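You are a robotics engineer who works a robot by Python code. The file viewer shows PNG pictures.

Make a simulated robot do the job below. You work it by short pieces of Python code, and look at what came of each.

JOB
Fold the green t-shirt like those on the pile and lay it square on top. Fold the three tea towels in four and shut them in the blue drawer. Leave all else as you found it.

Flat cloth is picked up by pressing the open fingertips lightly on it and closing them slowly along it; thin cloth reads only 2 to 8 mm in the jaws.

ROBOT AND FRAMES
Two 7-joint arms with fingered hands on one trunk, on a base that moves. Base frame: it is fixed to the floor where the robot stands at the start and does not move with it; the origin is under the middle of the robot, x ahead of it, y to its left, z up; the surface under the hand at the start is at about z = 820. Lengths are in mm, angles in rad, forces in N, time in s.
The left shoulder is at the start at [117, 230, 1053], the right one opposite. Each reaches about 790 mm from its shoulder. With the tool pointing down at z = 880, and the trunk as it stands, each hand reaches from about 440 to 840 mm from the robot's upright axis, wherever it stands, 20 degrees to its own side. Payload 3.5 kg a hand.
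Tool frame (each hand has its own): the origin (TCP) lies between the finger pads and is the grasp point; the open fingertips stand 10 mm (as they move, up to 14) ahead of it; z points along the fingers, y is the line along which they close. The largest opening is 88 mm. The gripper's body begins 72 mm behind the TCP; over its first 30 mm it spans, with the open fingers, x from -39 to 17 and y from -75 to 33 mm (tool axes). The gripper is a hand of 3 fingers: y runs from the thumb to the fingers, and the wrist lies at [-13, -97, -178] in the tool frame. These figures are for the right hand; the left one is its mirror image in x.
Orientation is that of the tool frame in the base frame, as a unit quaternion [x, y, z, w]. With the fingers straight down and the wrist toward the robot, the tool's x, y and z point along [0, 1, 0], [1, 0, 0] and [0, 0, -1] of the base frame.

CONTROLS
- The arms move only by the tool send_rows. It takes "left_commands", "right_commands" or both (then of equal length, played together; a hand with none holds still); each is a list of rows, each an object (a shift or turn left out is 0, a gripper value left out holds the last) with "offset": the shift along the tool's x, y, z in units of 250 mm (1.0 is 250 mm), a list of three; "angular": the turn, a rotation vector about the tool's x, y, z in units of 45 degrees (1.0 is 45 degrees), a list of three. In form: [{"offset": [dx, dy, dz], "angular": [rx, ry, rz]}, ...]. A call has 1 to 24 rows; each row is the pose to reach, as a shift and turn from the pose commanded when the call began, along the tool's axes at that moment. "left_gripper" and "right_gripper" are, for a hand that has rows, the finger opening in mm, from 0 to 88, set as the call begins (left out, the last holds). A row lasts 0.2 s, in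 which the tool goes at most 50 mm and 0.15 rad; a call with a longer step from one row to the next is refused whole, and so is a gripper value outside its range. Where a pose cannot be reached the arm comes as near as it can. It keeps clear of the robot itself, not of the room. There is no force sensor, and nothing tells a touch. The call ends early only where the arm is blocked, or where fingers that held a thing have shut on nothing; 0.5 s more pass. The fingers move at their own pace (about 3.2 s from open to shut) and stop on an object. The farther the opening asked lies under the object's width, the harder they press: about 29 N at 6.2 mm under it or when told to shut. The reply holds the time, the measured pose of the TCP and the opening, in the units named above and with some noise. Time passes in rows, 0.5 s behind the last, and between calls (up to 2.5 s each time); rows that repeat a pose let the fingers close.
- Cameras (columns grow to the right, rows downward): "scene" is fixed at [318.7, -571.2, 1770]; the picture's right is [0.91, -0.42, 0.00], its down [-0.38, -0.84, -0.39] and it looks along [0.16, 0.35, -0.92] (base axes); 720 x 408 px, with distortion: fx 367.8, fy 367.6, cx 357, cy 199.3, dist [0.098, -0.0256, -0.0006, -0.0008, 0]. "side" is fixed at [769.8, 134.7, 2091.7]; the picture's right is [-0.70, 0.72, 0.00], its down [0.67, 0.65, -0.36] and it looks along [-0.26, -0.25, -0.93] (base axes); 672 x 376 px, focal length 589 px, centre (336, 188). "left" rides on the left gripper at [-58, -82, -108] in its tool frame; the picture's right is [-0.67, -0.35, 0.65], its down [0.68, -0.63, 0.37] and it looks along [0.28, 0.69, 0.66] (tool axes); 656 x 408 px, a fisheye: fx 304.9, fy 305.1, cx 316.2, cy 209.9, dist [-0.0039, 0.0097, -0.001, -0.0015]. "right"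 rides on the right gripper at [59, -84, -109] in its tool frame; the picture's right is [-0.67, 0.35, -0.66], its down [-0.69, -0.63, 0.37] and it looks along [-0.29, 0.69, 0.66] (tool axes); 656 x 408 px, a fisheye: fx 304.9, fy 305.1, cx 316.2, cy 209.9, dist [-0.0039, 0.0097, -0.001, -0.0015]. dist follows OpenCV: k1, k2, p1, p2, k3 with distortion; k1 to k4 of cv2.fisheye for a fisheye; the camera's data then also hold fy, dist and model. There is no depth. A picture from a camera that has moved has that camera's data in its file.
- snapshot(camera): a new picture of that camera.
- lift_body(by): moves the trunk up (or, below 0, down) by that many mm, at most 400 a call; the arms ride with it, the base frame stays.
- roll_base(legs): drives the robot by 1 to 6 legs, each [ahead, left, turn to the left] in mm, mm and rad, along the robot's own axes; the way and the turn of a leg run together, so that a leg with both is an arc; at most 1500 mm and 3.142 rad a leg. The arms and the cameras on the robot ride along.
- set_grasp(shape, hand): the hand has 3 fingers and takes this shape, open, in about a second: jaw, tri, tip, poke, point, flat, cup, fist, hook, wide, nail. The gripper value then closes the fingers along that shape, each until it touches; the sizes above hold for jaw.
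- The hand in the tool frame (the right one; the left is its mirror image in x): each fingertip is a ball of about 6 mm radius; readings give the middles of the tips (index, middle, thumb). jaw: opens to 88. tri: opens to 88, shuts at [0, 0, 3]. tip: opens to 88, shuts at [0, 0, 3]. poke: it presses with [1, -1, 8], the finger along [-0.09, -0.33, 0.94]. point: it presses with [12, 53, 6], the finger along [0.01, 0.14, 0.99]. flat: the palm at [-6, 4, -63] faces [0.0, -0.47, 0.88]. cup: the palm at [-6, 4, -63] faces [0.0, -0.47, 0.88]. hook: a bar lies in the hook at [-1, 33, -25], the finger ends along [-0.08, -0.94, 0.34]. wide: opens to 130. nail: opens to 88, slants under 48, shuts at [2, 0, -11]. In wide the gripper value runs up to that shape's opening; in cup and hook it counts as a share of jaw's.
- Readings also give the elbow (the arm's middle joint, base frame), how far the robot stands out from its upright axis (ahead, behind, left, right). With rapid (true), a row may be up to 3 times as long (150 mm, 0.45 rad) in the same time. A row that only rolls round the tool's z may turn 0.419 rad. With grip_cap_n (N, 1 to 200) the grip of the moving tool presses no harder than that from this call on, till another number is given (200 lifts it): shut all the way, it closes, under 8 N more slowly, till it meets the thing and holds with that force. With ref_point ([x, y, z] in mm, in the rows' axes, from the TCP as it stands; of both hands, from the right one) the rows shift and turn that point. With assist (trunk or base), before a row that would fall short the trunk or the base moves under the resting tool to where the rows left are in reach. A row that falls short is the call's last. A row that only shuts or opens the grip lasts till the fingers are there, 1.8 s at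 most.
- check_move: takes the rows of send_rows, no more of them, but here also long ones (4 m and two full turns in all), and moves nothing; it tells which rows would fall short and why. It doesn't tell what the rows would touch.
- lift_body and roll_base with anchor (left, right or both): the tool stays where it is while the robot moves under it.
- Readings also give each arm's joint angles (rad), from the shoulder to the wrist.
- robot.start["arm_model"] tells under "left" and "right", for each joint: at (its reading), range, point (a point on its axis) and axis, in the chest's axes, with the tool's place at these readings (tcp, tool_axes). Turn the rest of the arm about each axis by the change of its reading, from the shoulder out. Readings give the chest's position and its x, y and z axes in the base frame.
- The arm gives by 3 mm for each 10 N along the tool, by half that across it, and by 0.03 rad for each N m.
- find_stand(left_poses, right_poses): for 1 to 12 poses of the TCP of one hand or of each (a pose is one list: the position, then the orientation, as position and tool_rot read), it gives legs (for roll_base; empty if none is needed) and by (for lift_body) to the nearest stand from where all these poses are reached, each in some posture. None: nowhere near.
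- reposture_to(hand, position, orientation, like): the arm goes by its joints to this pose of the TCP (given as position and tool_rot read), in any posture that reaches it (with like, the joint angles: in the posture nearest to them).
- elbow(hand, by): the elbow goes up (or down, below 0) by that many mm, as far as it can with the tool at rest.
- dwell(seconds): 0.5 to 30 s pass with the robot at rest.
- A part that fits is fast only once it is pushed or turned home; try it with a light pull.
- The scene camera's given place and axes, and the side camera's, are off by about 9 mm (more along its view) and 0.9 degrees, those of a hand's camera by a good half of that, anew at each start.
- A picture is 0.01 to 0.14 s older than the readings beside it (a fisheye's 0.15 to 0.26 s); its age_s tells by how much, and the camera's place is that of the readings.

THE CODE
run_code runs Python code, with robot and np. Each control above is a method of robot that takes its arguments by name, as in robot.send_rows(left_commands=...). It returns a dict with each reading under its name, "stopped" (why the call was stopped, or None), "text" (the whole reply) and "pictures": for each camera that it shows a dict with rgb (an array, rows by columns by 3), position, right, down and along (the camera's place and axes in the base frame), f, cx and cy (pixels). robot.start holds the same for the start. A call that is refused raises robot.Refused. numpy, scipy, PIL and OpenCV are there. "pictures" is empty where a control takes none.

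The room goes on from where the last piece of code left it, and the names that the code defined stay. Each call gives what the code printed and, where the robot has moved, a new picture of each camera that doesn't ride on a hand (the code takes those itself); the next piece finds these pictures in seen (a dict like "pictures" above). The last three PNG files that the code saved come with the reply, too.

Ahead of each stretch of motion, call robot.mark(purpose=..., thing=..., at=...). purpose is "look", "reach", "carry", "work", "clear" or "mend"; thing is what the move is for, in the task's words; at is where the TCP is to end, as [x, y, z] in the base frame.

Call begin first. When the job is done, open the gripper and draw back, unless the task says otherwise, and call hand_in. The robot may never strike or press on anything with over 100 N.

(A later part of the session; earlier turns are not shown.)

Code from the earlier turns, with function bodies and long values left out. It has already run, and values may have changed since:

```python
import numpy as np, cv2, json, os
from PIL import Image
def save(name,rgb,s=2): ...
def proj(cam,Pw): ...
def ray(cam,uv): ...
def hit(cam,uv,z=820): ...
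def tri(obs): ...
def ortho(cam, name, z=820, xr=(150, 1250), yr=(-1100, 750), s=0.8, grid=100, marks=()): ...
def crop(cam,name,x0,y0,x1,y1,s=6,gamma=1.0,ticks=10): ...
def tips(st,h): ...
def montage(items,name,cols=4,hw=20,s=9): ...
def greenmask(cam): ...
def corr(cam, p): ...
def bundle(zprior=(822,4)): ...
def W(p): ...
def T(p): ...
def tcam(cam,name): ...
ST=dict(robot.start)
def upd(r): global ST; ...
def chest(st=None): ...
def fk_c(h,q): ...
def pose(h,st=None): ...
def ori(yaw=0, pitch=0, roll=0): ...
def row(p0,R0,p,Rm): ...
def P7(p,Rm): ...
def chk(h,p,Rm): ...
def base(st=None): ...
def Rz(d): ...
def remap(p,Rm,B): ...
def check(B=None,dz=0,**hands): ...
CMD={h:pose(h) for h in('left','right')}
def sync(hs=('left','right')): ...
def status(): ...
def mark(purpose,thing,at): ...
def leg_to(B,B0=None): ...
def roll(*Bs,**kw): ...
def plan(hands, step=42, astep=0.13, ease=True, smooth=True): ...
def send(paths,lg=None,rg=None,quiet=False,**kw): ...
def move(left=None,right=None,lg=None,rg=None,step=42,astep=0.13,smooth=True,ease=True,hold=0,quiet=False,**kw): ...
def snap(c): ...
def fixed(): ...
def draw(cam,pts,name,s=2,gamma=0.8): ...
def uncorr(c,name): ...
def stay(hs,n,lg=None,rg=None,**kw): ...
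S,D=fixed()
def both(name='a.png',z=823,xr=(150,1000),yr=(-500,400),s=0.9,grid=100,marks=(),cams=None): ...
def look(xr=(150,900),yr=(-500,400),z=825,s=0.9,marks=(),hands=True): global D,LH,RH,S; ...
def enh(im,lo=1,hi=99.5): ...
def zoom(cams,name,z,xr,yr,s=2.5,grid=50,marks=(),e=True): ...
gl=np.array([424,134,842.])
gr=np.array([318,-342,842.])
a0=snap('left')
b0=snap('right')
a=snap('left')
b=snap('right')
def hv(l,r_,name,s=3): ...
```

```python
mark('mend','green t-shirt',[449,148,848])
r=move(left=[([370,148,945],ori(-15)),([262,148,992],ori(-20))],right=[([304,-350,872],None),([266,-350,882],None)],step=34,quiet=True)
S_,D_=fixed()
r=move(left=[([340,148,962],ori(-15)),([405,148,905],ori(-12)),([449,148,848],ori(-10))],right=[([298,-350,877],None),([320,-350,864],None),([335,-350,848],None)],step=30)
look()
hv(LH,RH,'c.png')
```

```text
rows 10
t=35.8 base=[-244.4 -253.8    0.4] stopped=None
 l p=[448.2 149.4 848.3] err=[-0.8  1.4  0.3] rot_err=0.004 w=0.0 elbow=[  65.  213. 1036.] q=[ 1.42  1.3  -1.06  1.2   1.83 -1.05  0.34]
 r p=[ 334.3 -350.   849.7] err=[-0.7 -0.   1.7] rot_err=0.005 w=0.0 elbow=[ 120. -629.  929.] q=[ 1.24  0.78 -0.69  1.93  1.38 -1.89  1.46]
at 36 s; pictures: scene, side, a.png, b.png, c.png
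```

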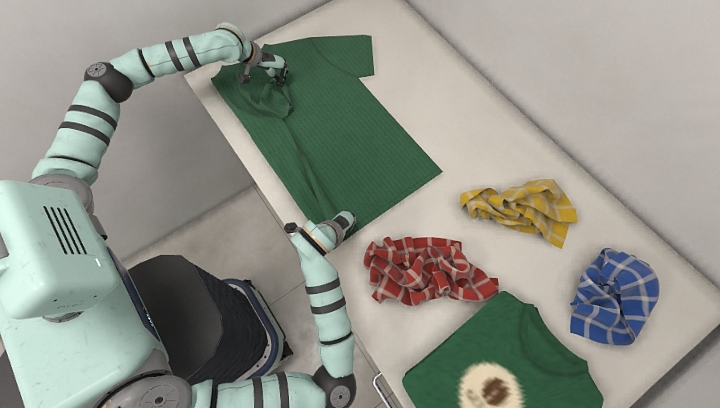

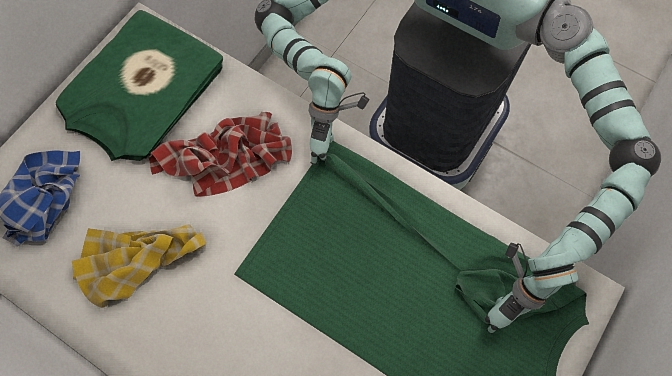

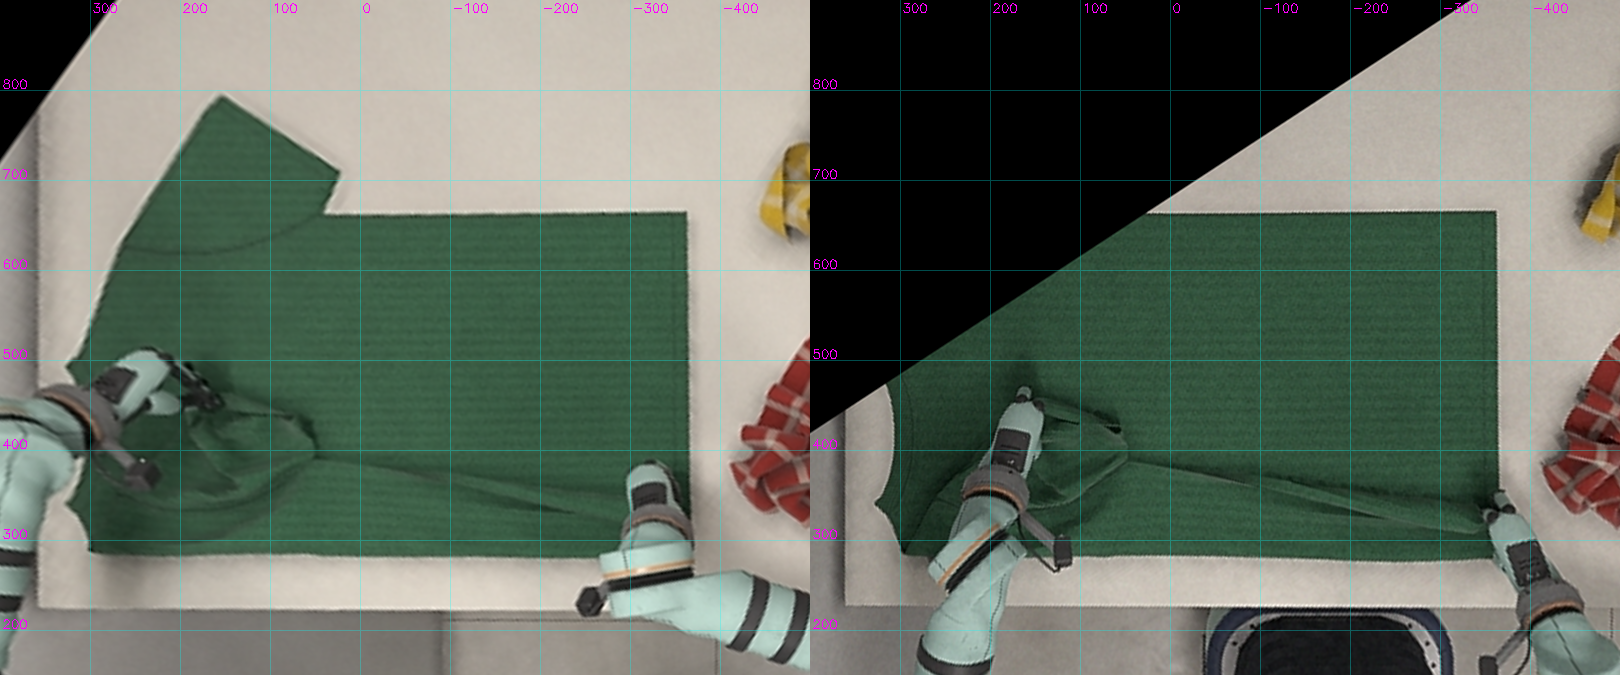

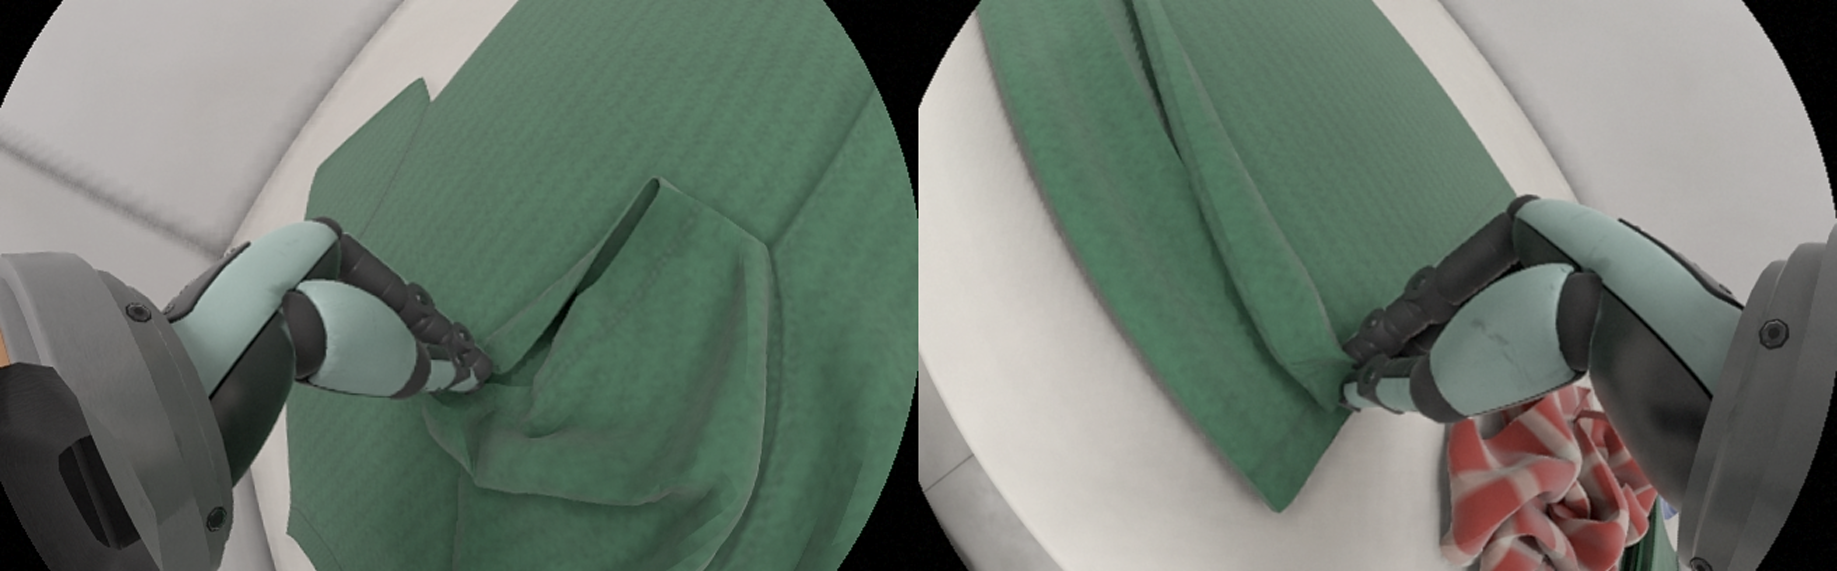

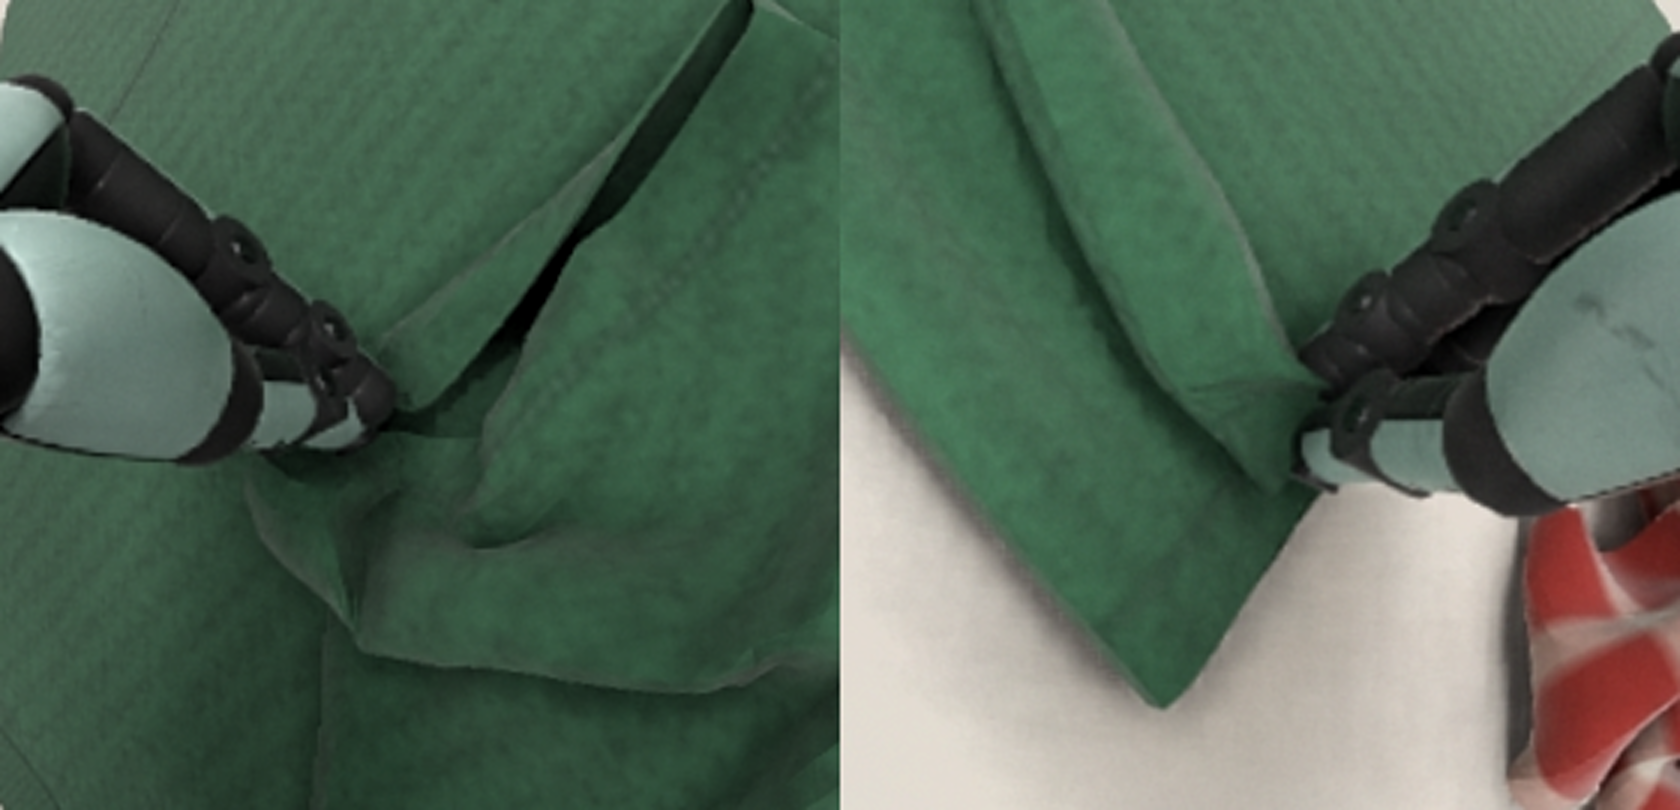

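```python
def release(hs,w=24,up=55,d=(0,0),wait=3,thing='green t-shirt',step=22):
    mark('clear',thing,CMD[hs[0]][0]+[d[0],d[1],up])
    P_=plan({h:[(CMD[h][0]+[d[0],d[1],up],None)] for h in hs},step)
    P_={h:[(CMD[h][0]+[0,0,0.5*i],CMD[h][1]) for i in range(1,wait+1)]+P_[h] for h in hs}
    return send(P_,lg=w,rg=w)
r=release(('left','right'),w=30,up=50,d=(8,0))
look(hands=False)
for B in[(-2,-255,0),(-12,-255,-5)]:
  for yl in (0,15):
    print(B,yl,check(B,left=[([700,148,900],ori(yl)),([775,152,830],ori(yl)),([560,152,1010],ori(-10)),([360,152,855],ori(-20))],right=[([590,-350,900],ori(10)),([648,-350,830],ori(-20)),([560,-350,890],ori(-20)),([480,-350,845],ori(-20))]))
```

```text
rows 7
t=38.5 base=[-244.4 -253.8    0.4] stopped=None
 l p=[456.6 149.4 898.2] err=[-0.4  1.4  0.2] rot_err=0.004 w=30.6 elbow=[  74.  206. 1058.] q=[ 1.54  1.29 -1.08  1.13  1.91 -1.17  0.34]
 r p=[ 342.5 -349.3  899.8] err=[-0.5  0.7  1.8] rot_err=0.005 w=32.7 elbow=[ 135. -623.  963.] q=[ 1.37  0.8  -0.67  1.89  1.53 -1.96  1.48]
(-2, -255, 0) 0 every row is in reach
(-2, -255, 0) 15 every row is in reach
(-12, -255, -5) 0 every row is in reach
(-12, -255, -5) 15 every row is in reach
at 38 s; pictures: scene, side, a.png
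```

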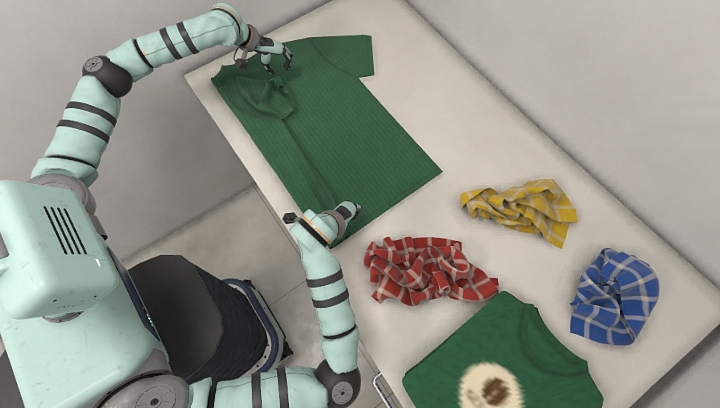

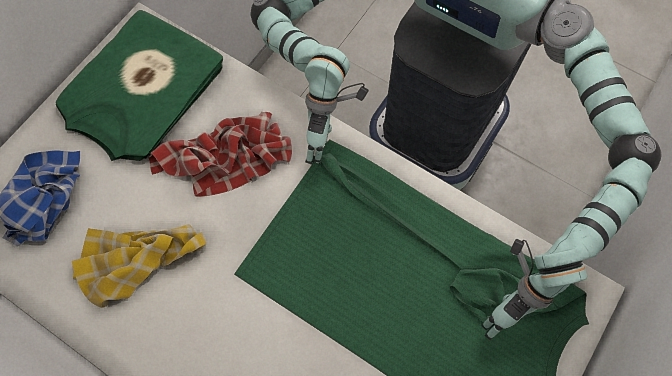

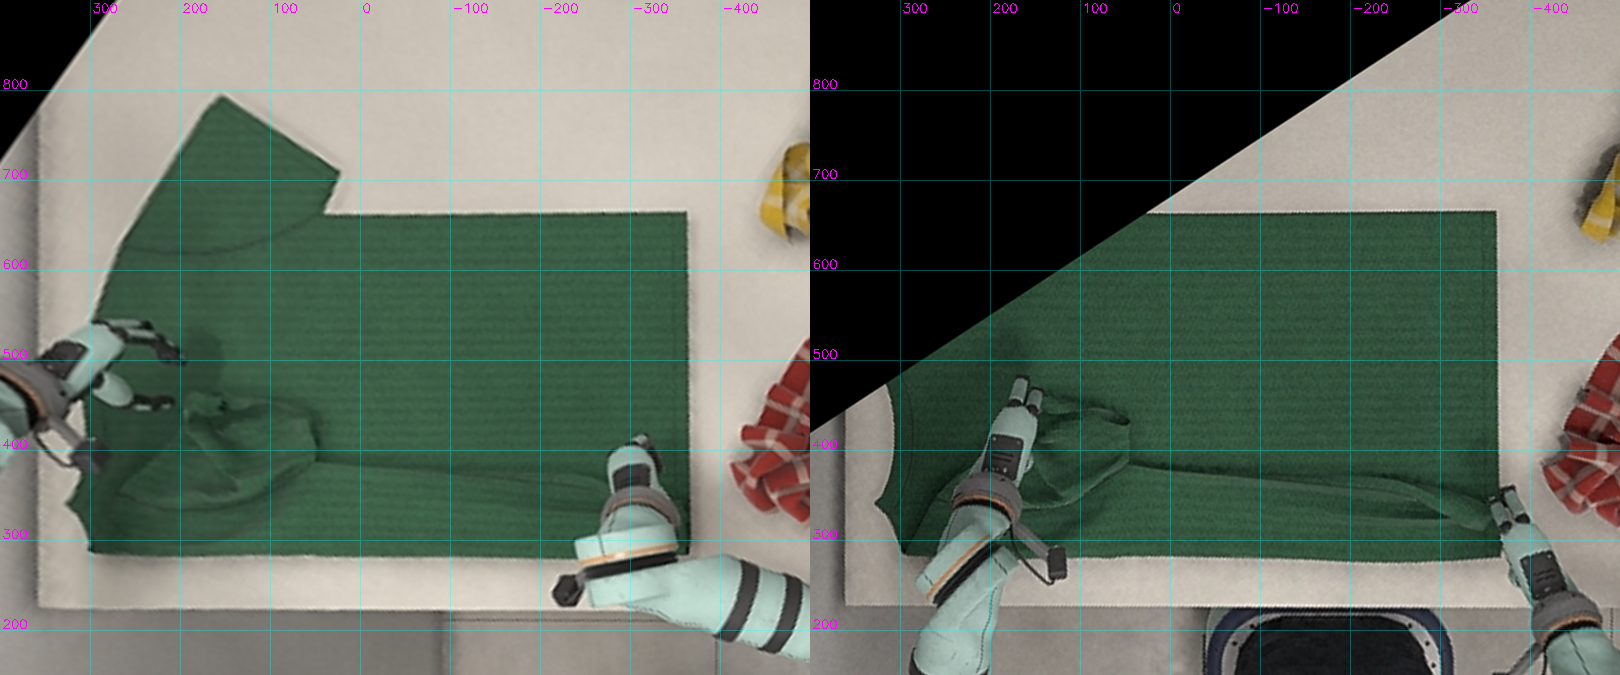

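```python
gl=np.array([778,154,0.]);gr=np.array([651,-352,0.])
mark('reach','green t-shirt',gl+[0,0,850])
r=upd(robot.elbow(hand='right',by=90));status()
r=roll((-4,-255,0))
r=move(left=[(gl+[-15,0,868],ori(5)),(gl+[0,0,848],ori(5))],right=[(gr+[-15,0,868],ori(-5)),(gr+[0,0,848],ori(-10))],lg=30,rg=30,step=30)
look()
zoom([LH],'c.png',823,(700,850),(80,240),4,marks=T(tips(ST,'left')));zoom([RH],'b.png',823,(570,720),(-420,-260),4,marks=T(tips(ST,'right')))
```

```text
t=39.6 base=[-244.4 -253.8    0.4] stopped=None
 l p=[456.7 149.2 897.6] err=[-0.3  1.2 -0.4] rot_err=0.004 w=30.6 elbow=[  74.  206. 1058.] q=[ 1.54  1.29 -1.08  1.13  1.91 -1.17  0.34]
 r p=[ 342.6 -349.7  899.5] err=[-0.4  0.3  1.5] rot_err=0.005 w=32.7 elbow=[ 131. -648. 1051.] q=[ 1.65  1.01 -1.1   1.9   1.54 -1.57  1.5 ]
t=42.0 base=[  -3.9 -255.2   -0.4] stopped=None
 l p=[704.1 142.9 897.5] err=[0. 0. 0.] rot_err=0.000 w=30.6 elbow=[ 321.  201. 1058.] q=[ 1.54  1.29 -1.08  1.13  1.91 -1.17  0.34]
 r p=[ 586.6 -355.1  898.9] err=[0. 0. 0.] rot_err=0.000 w=32.7 elbow=[ 373. -652. 1051.] q=[ 1.65  1.01 -1.1   1.9   1.55 -1.58  1.5 ]
rows 5
t=43.5 base=[  -4.  -255.1   -0.4] stopped=None
 l p=[779.7 155.2 849.3] err=[1.7 1.2 1.3] rot_err=0.002 w=30.6 elbow=[ 396.   96. 1033.] q=[ 1.65  0.86 -1.1   0.39  1.78 -1.09  0.25]
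 r p=[ 650.  -351.7  848.6] err=[-1.   0.3  0.6] rot_err=0.004 w=32.7 elbow=[ 400. -595. 1031.] q=[ 1.67  0.79 -1.22  1.58  1.42 -1.7   1.88]
at 44 s; pictures: scene, side, a.png, c.png, b.png
```

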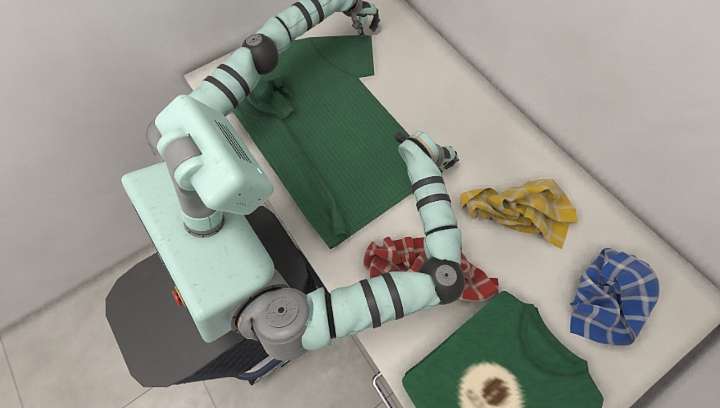

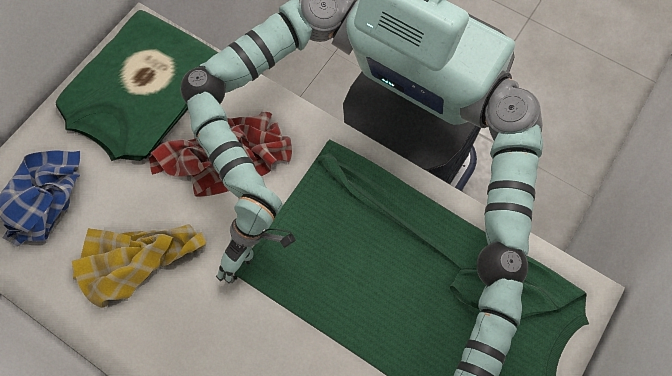

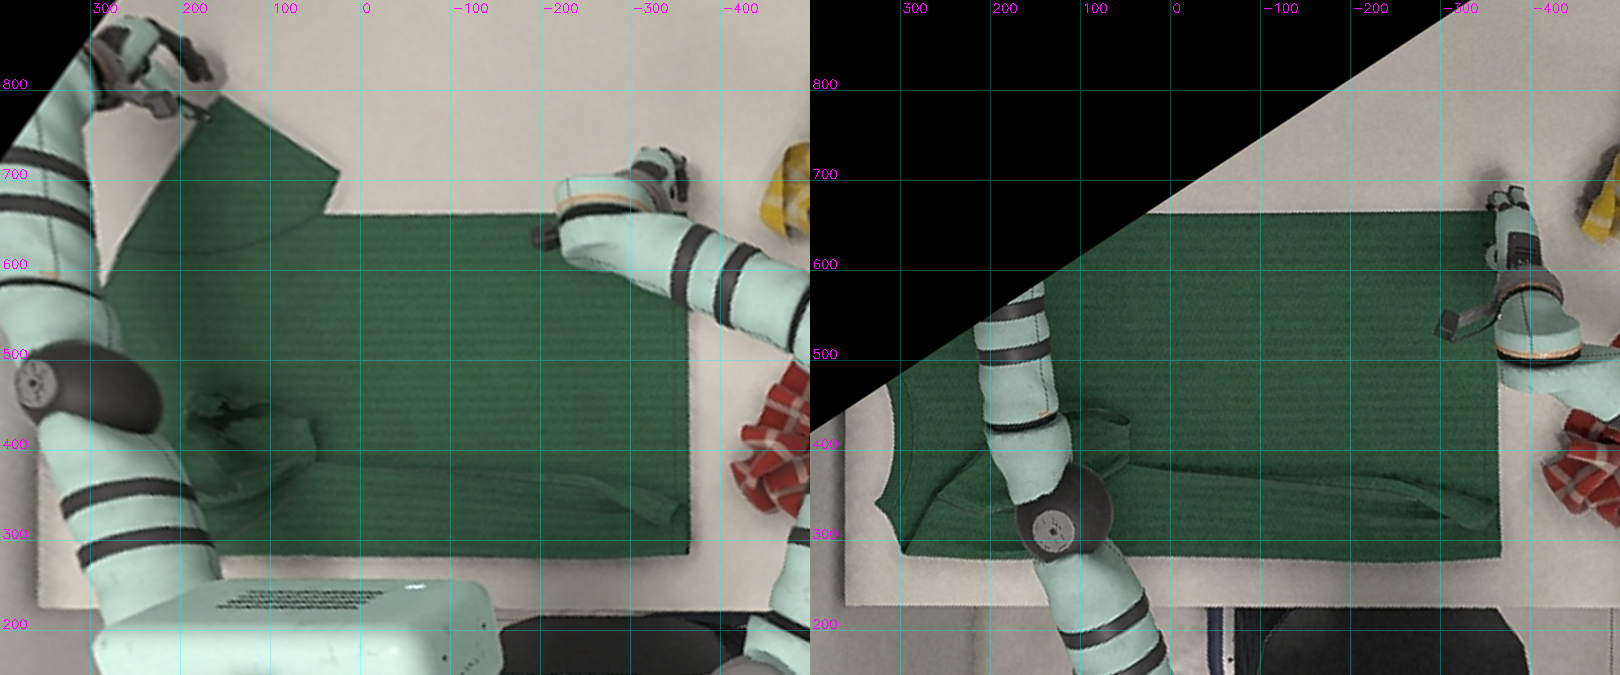

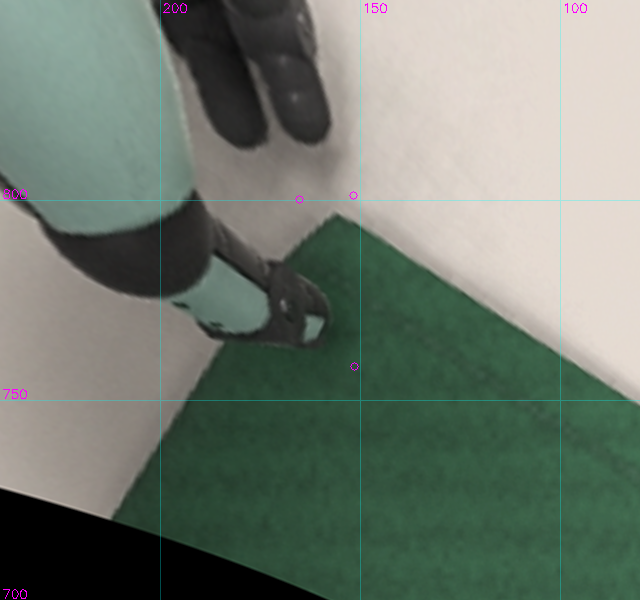

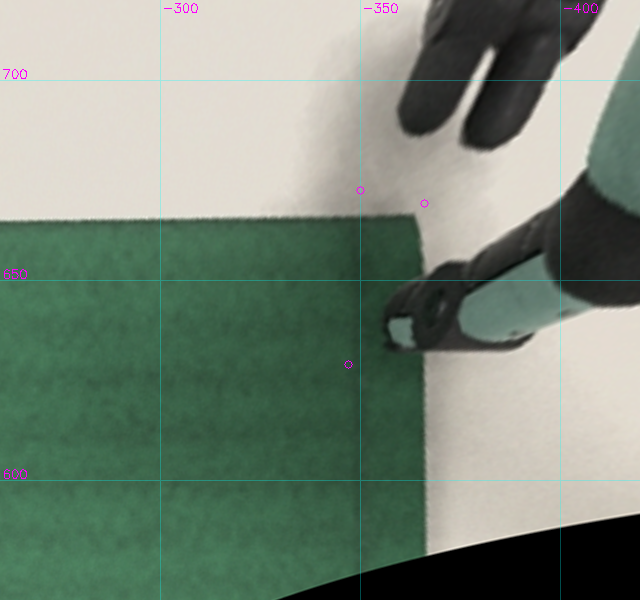

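```python
def pinch(pts,thing,step=14,**kw):
    hs=list(pts);mark('reach',thing,pts[hs[0]])
    move(**{h:[(pts[h],None)] for h in hs},step=step,quiet=True)
    mark('work',thing,pts[hs[0]])
    return stay(hs,1,lg=0,rg=0,**kw)
r=pinch({'left':np.array([777,154,829.5]),'right':np.array([652,-352,830])},'green t-shirt')
look()
hv(LH,RH,'c.png')
```

```text
rows 1
t=46.9 base=[  -4.  -255.1   -0.4] stopped=None
 l p=[777.8 154.7 831.2] err=[0.8 0.7 1.7] rot_err=0.003 w=0.0 elbow=[ 395.   98. 1023.] q=[ 1.61  0.85 -1.1   0.39  1.77 -1.05  0.24]
 r p=[ 650.9 -351.9  832.1] err=[-1.1  0.1  2.1] rot_err=0.004 w=0.0 elbow=[ 401. -594. 1021.] q=[ 1.64  0.78 -1.23  1.57  1.38 -1.67  1.88]
at 47 s; pictures: scene, side, a.png, b.png, c.png
```

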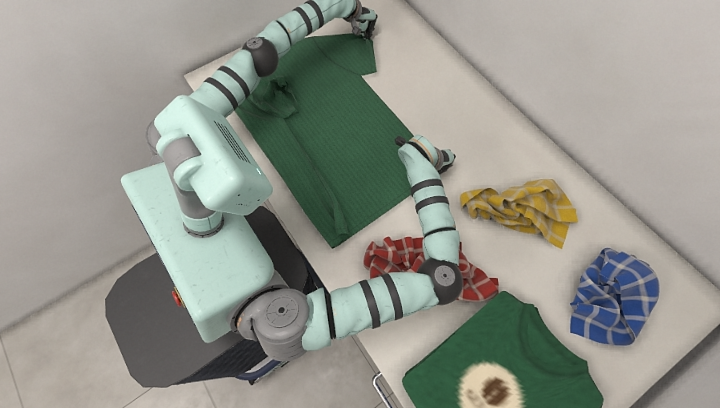

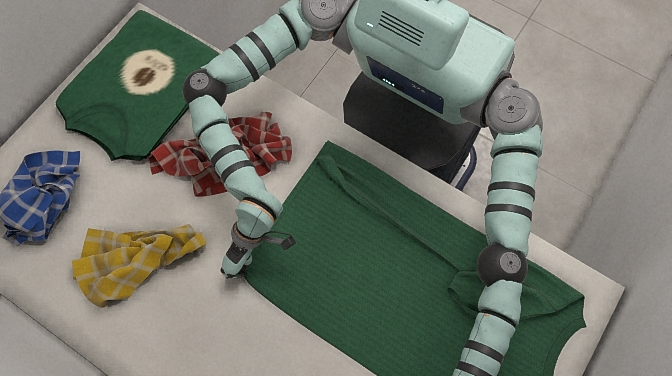

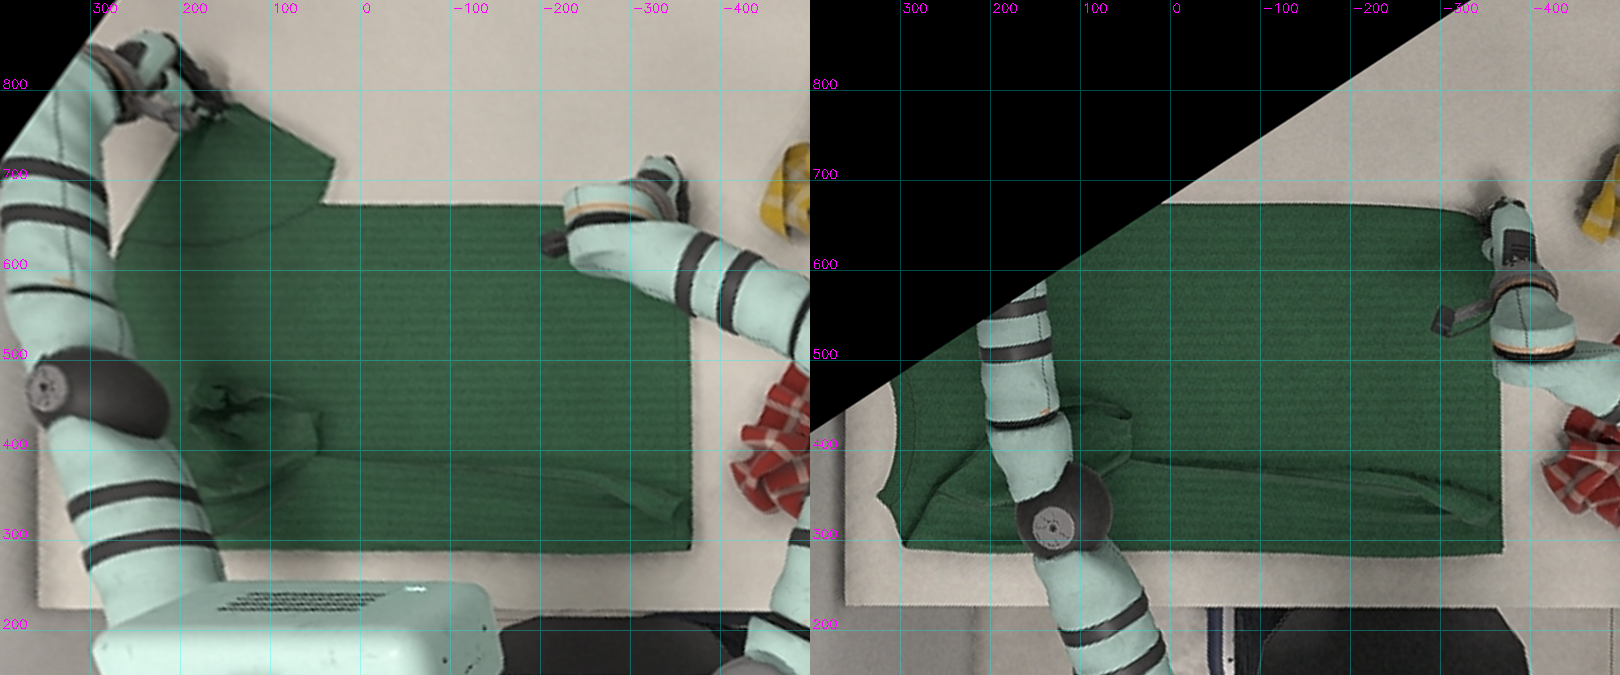

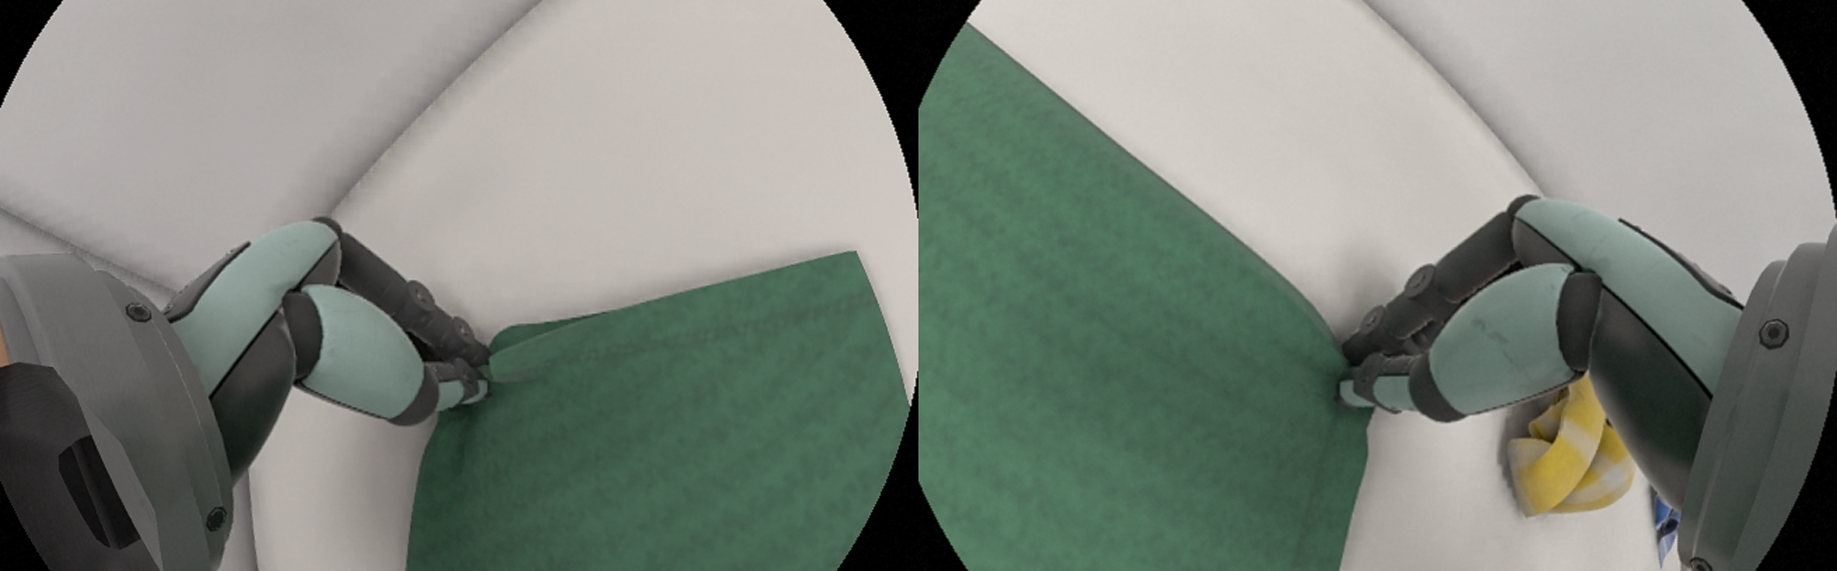

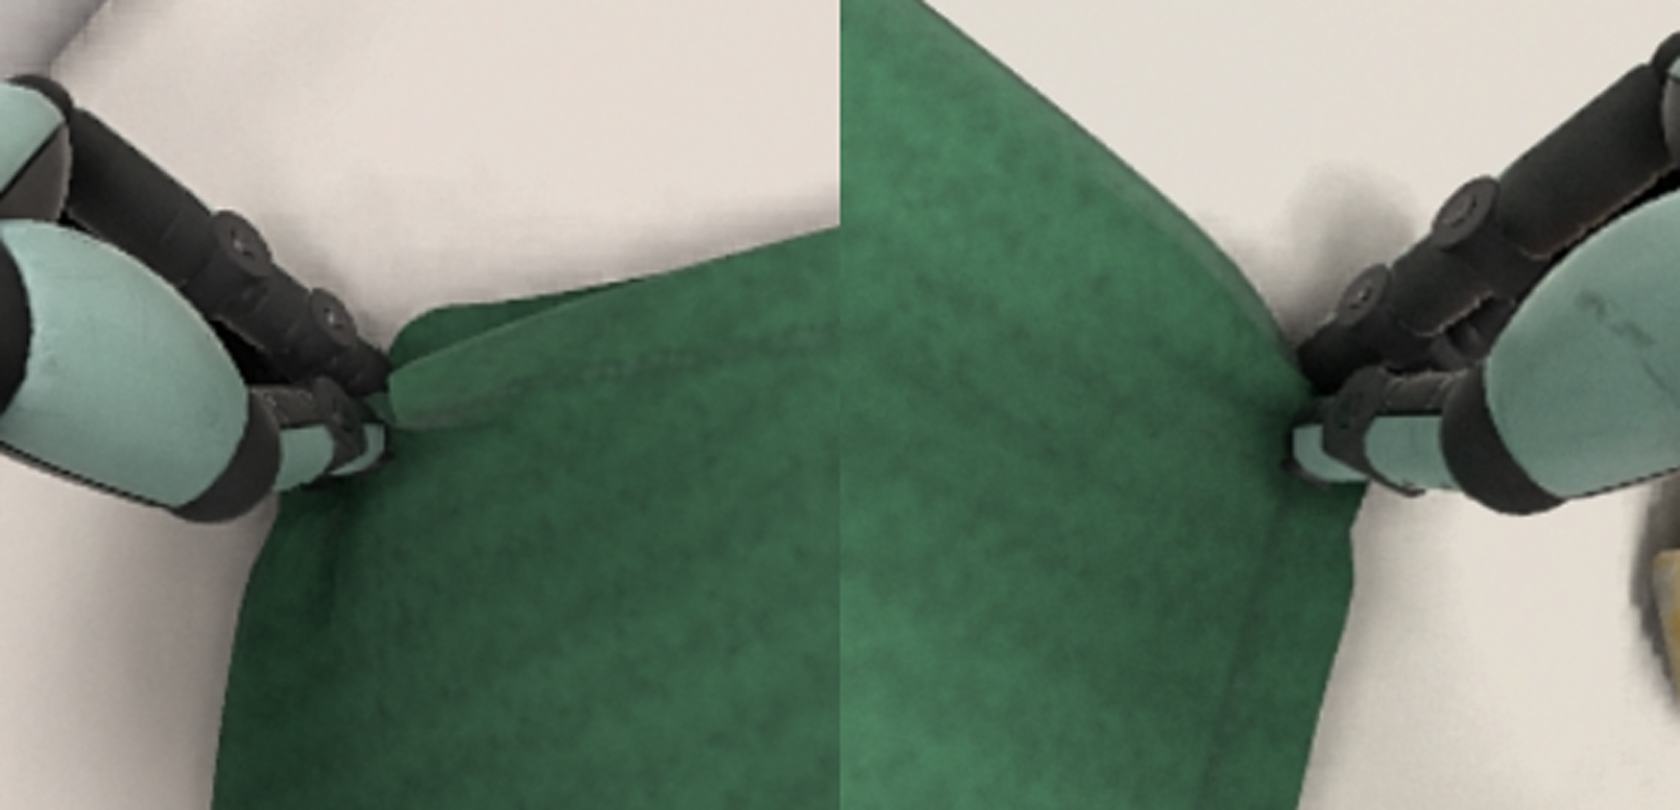

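```python
mark('work','green t-shirt',[356,154,858])
r=move(left=[([700,154,955],ori(5)),([562,154,1020],ori(-5)),([430,154,955],ori(-15)),([358,154,858],ori(-20))],
       right=[([620,-352,882],ori(-8)),([562,-352,908],ori(-4)),([505,-352,885],ori(0)),([477,-352,848],ori(0))],step=34)
look()
hv(LH,RH,'c.png')
```

```text
rows 18
t=51.1 base=[  -4.  -255.1   -0.4] stopped=None
 l p=[356.2 153.8 858.3] err=[-1.8 -0.2  0.3] rot_err=0.006 w=0.0 elbow=[   3.  234. 1148.] q=[ 1.6   2.46 -1.69  2.4   2.   -0.61 -0.04]
 r p=[ 475.6 -351.6  848.5] err=[-1.4  0.4  0.5] rot_err=0.004 w=0.0 elbow=[ 373. -652. 1051.] q=[ 1.67  1.02 -1.29  2.32  1.53 -1.9   2.3 ]
at 51 s; pictures: scene, side, a.png, b.png, c.png
```

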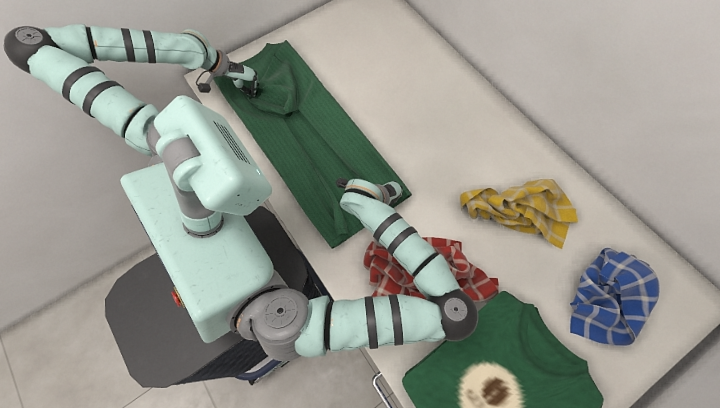

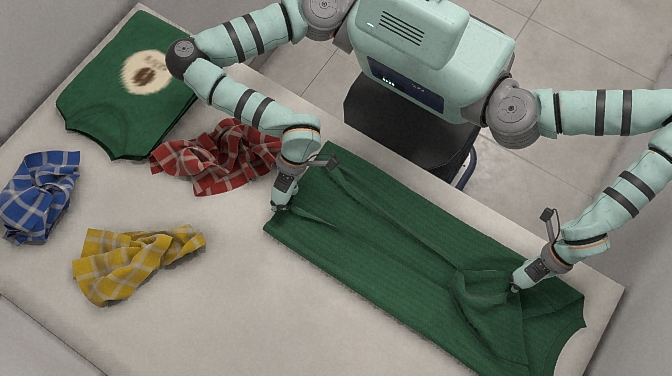

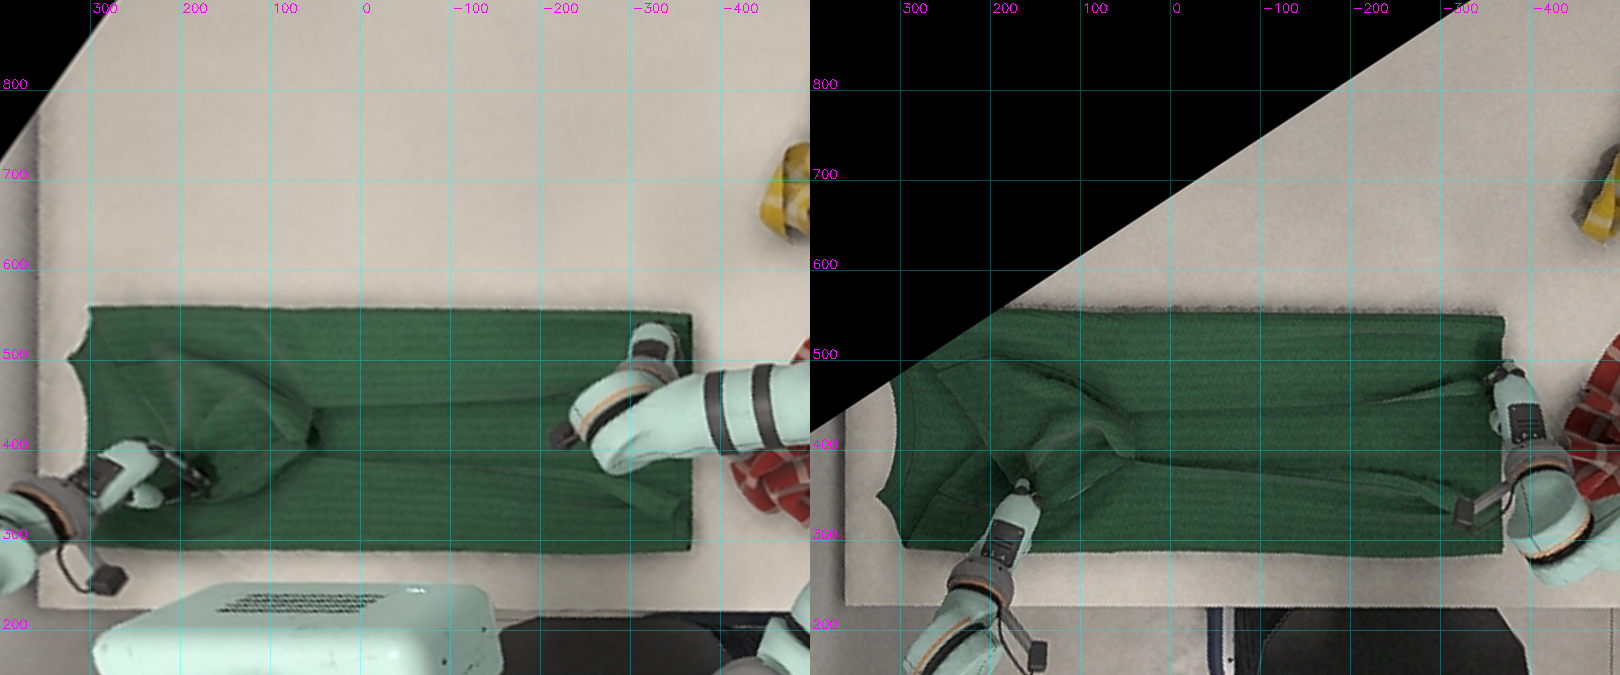

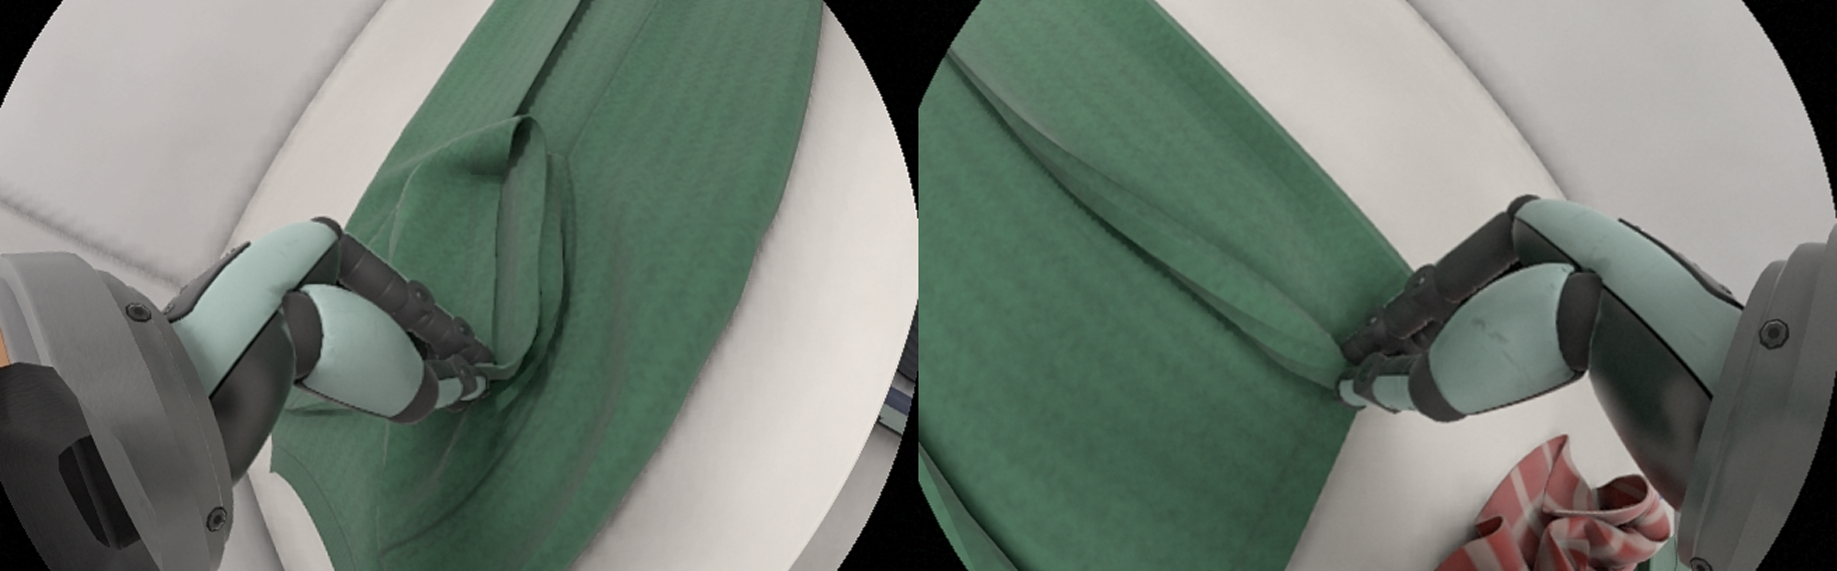

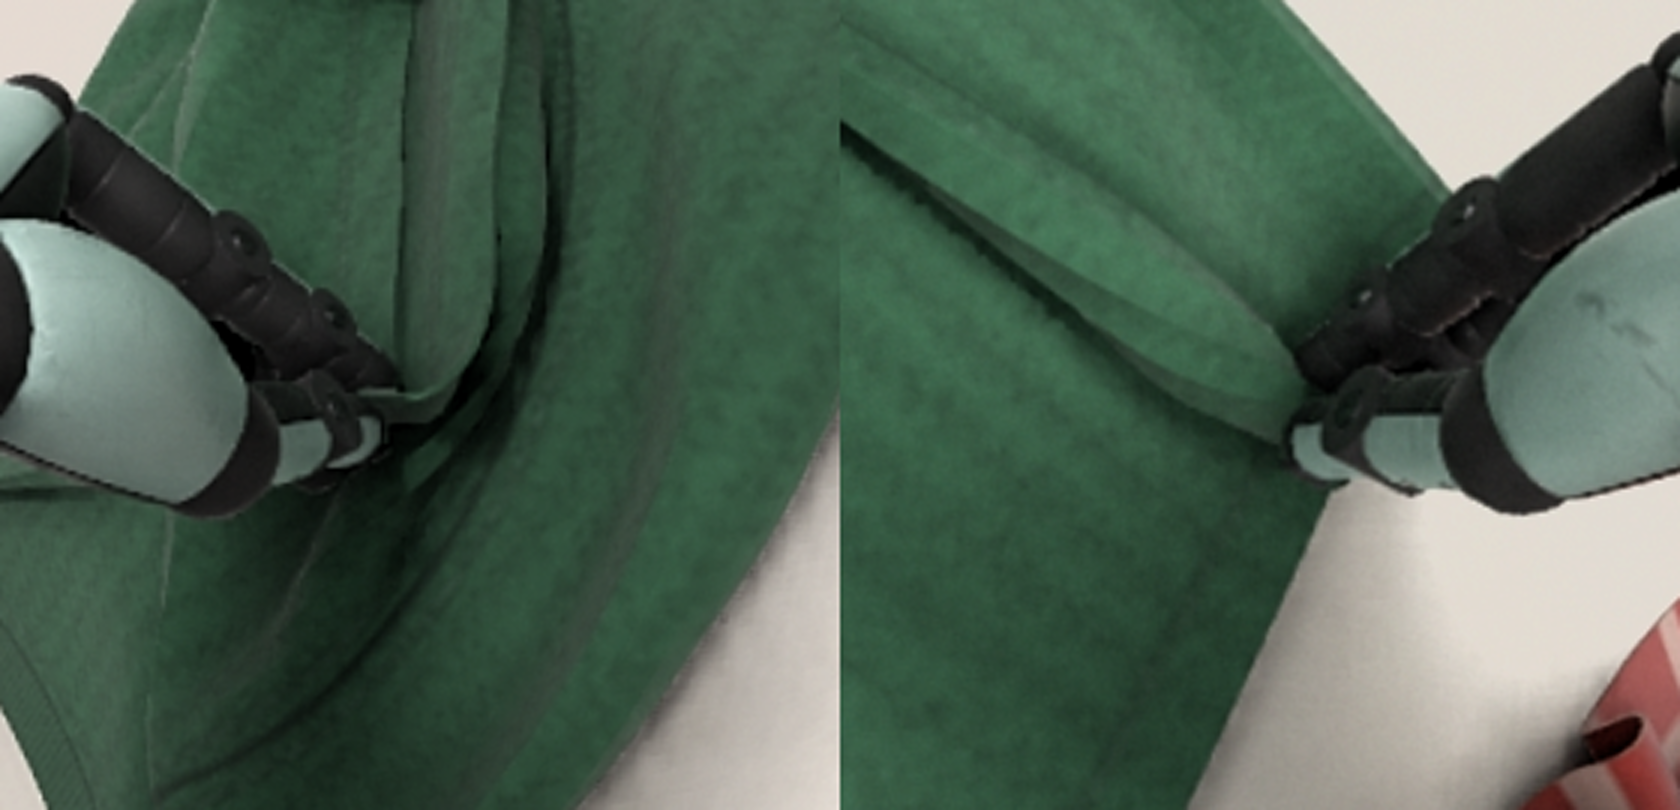

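```python
r=release(('left','right'),w=32,up=60,d=(0,0))
look()
zoom([S,D],'c.png',830,(230,620),(-420,380),1.05,grid=50)
```

```text
rows 7
t=54.7 base=[  -4.  -255.1   -0.4] stopped=None
 l p=[356.7 153.8 918.1] err=[-1.3 -0.2  0.1] rot_err=0.005 w=33.0 elbow=[ -14.  224. 1151.] q=[ 1.63  2.52 -1.48  2.38  2.25 -0.84 -0.02]
 r p=[ 476.7 -351.5  908. ] err=[-0.3  0.5  0. ] rot_err=0.004 w=32.5 elbow=[ 368. -652. 1094.] q=[ 1.82  1.06 -1.23  2.31  1.73 -1.93  2.27]
at 55 s; pictures: scene, side, a.png, b.png, c.png
```

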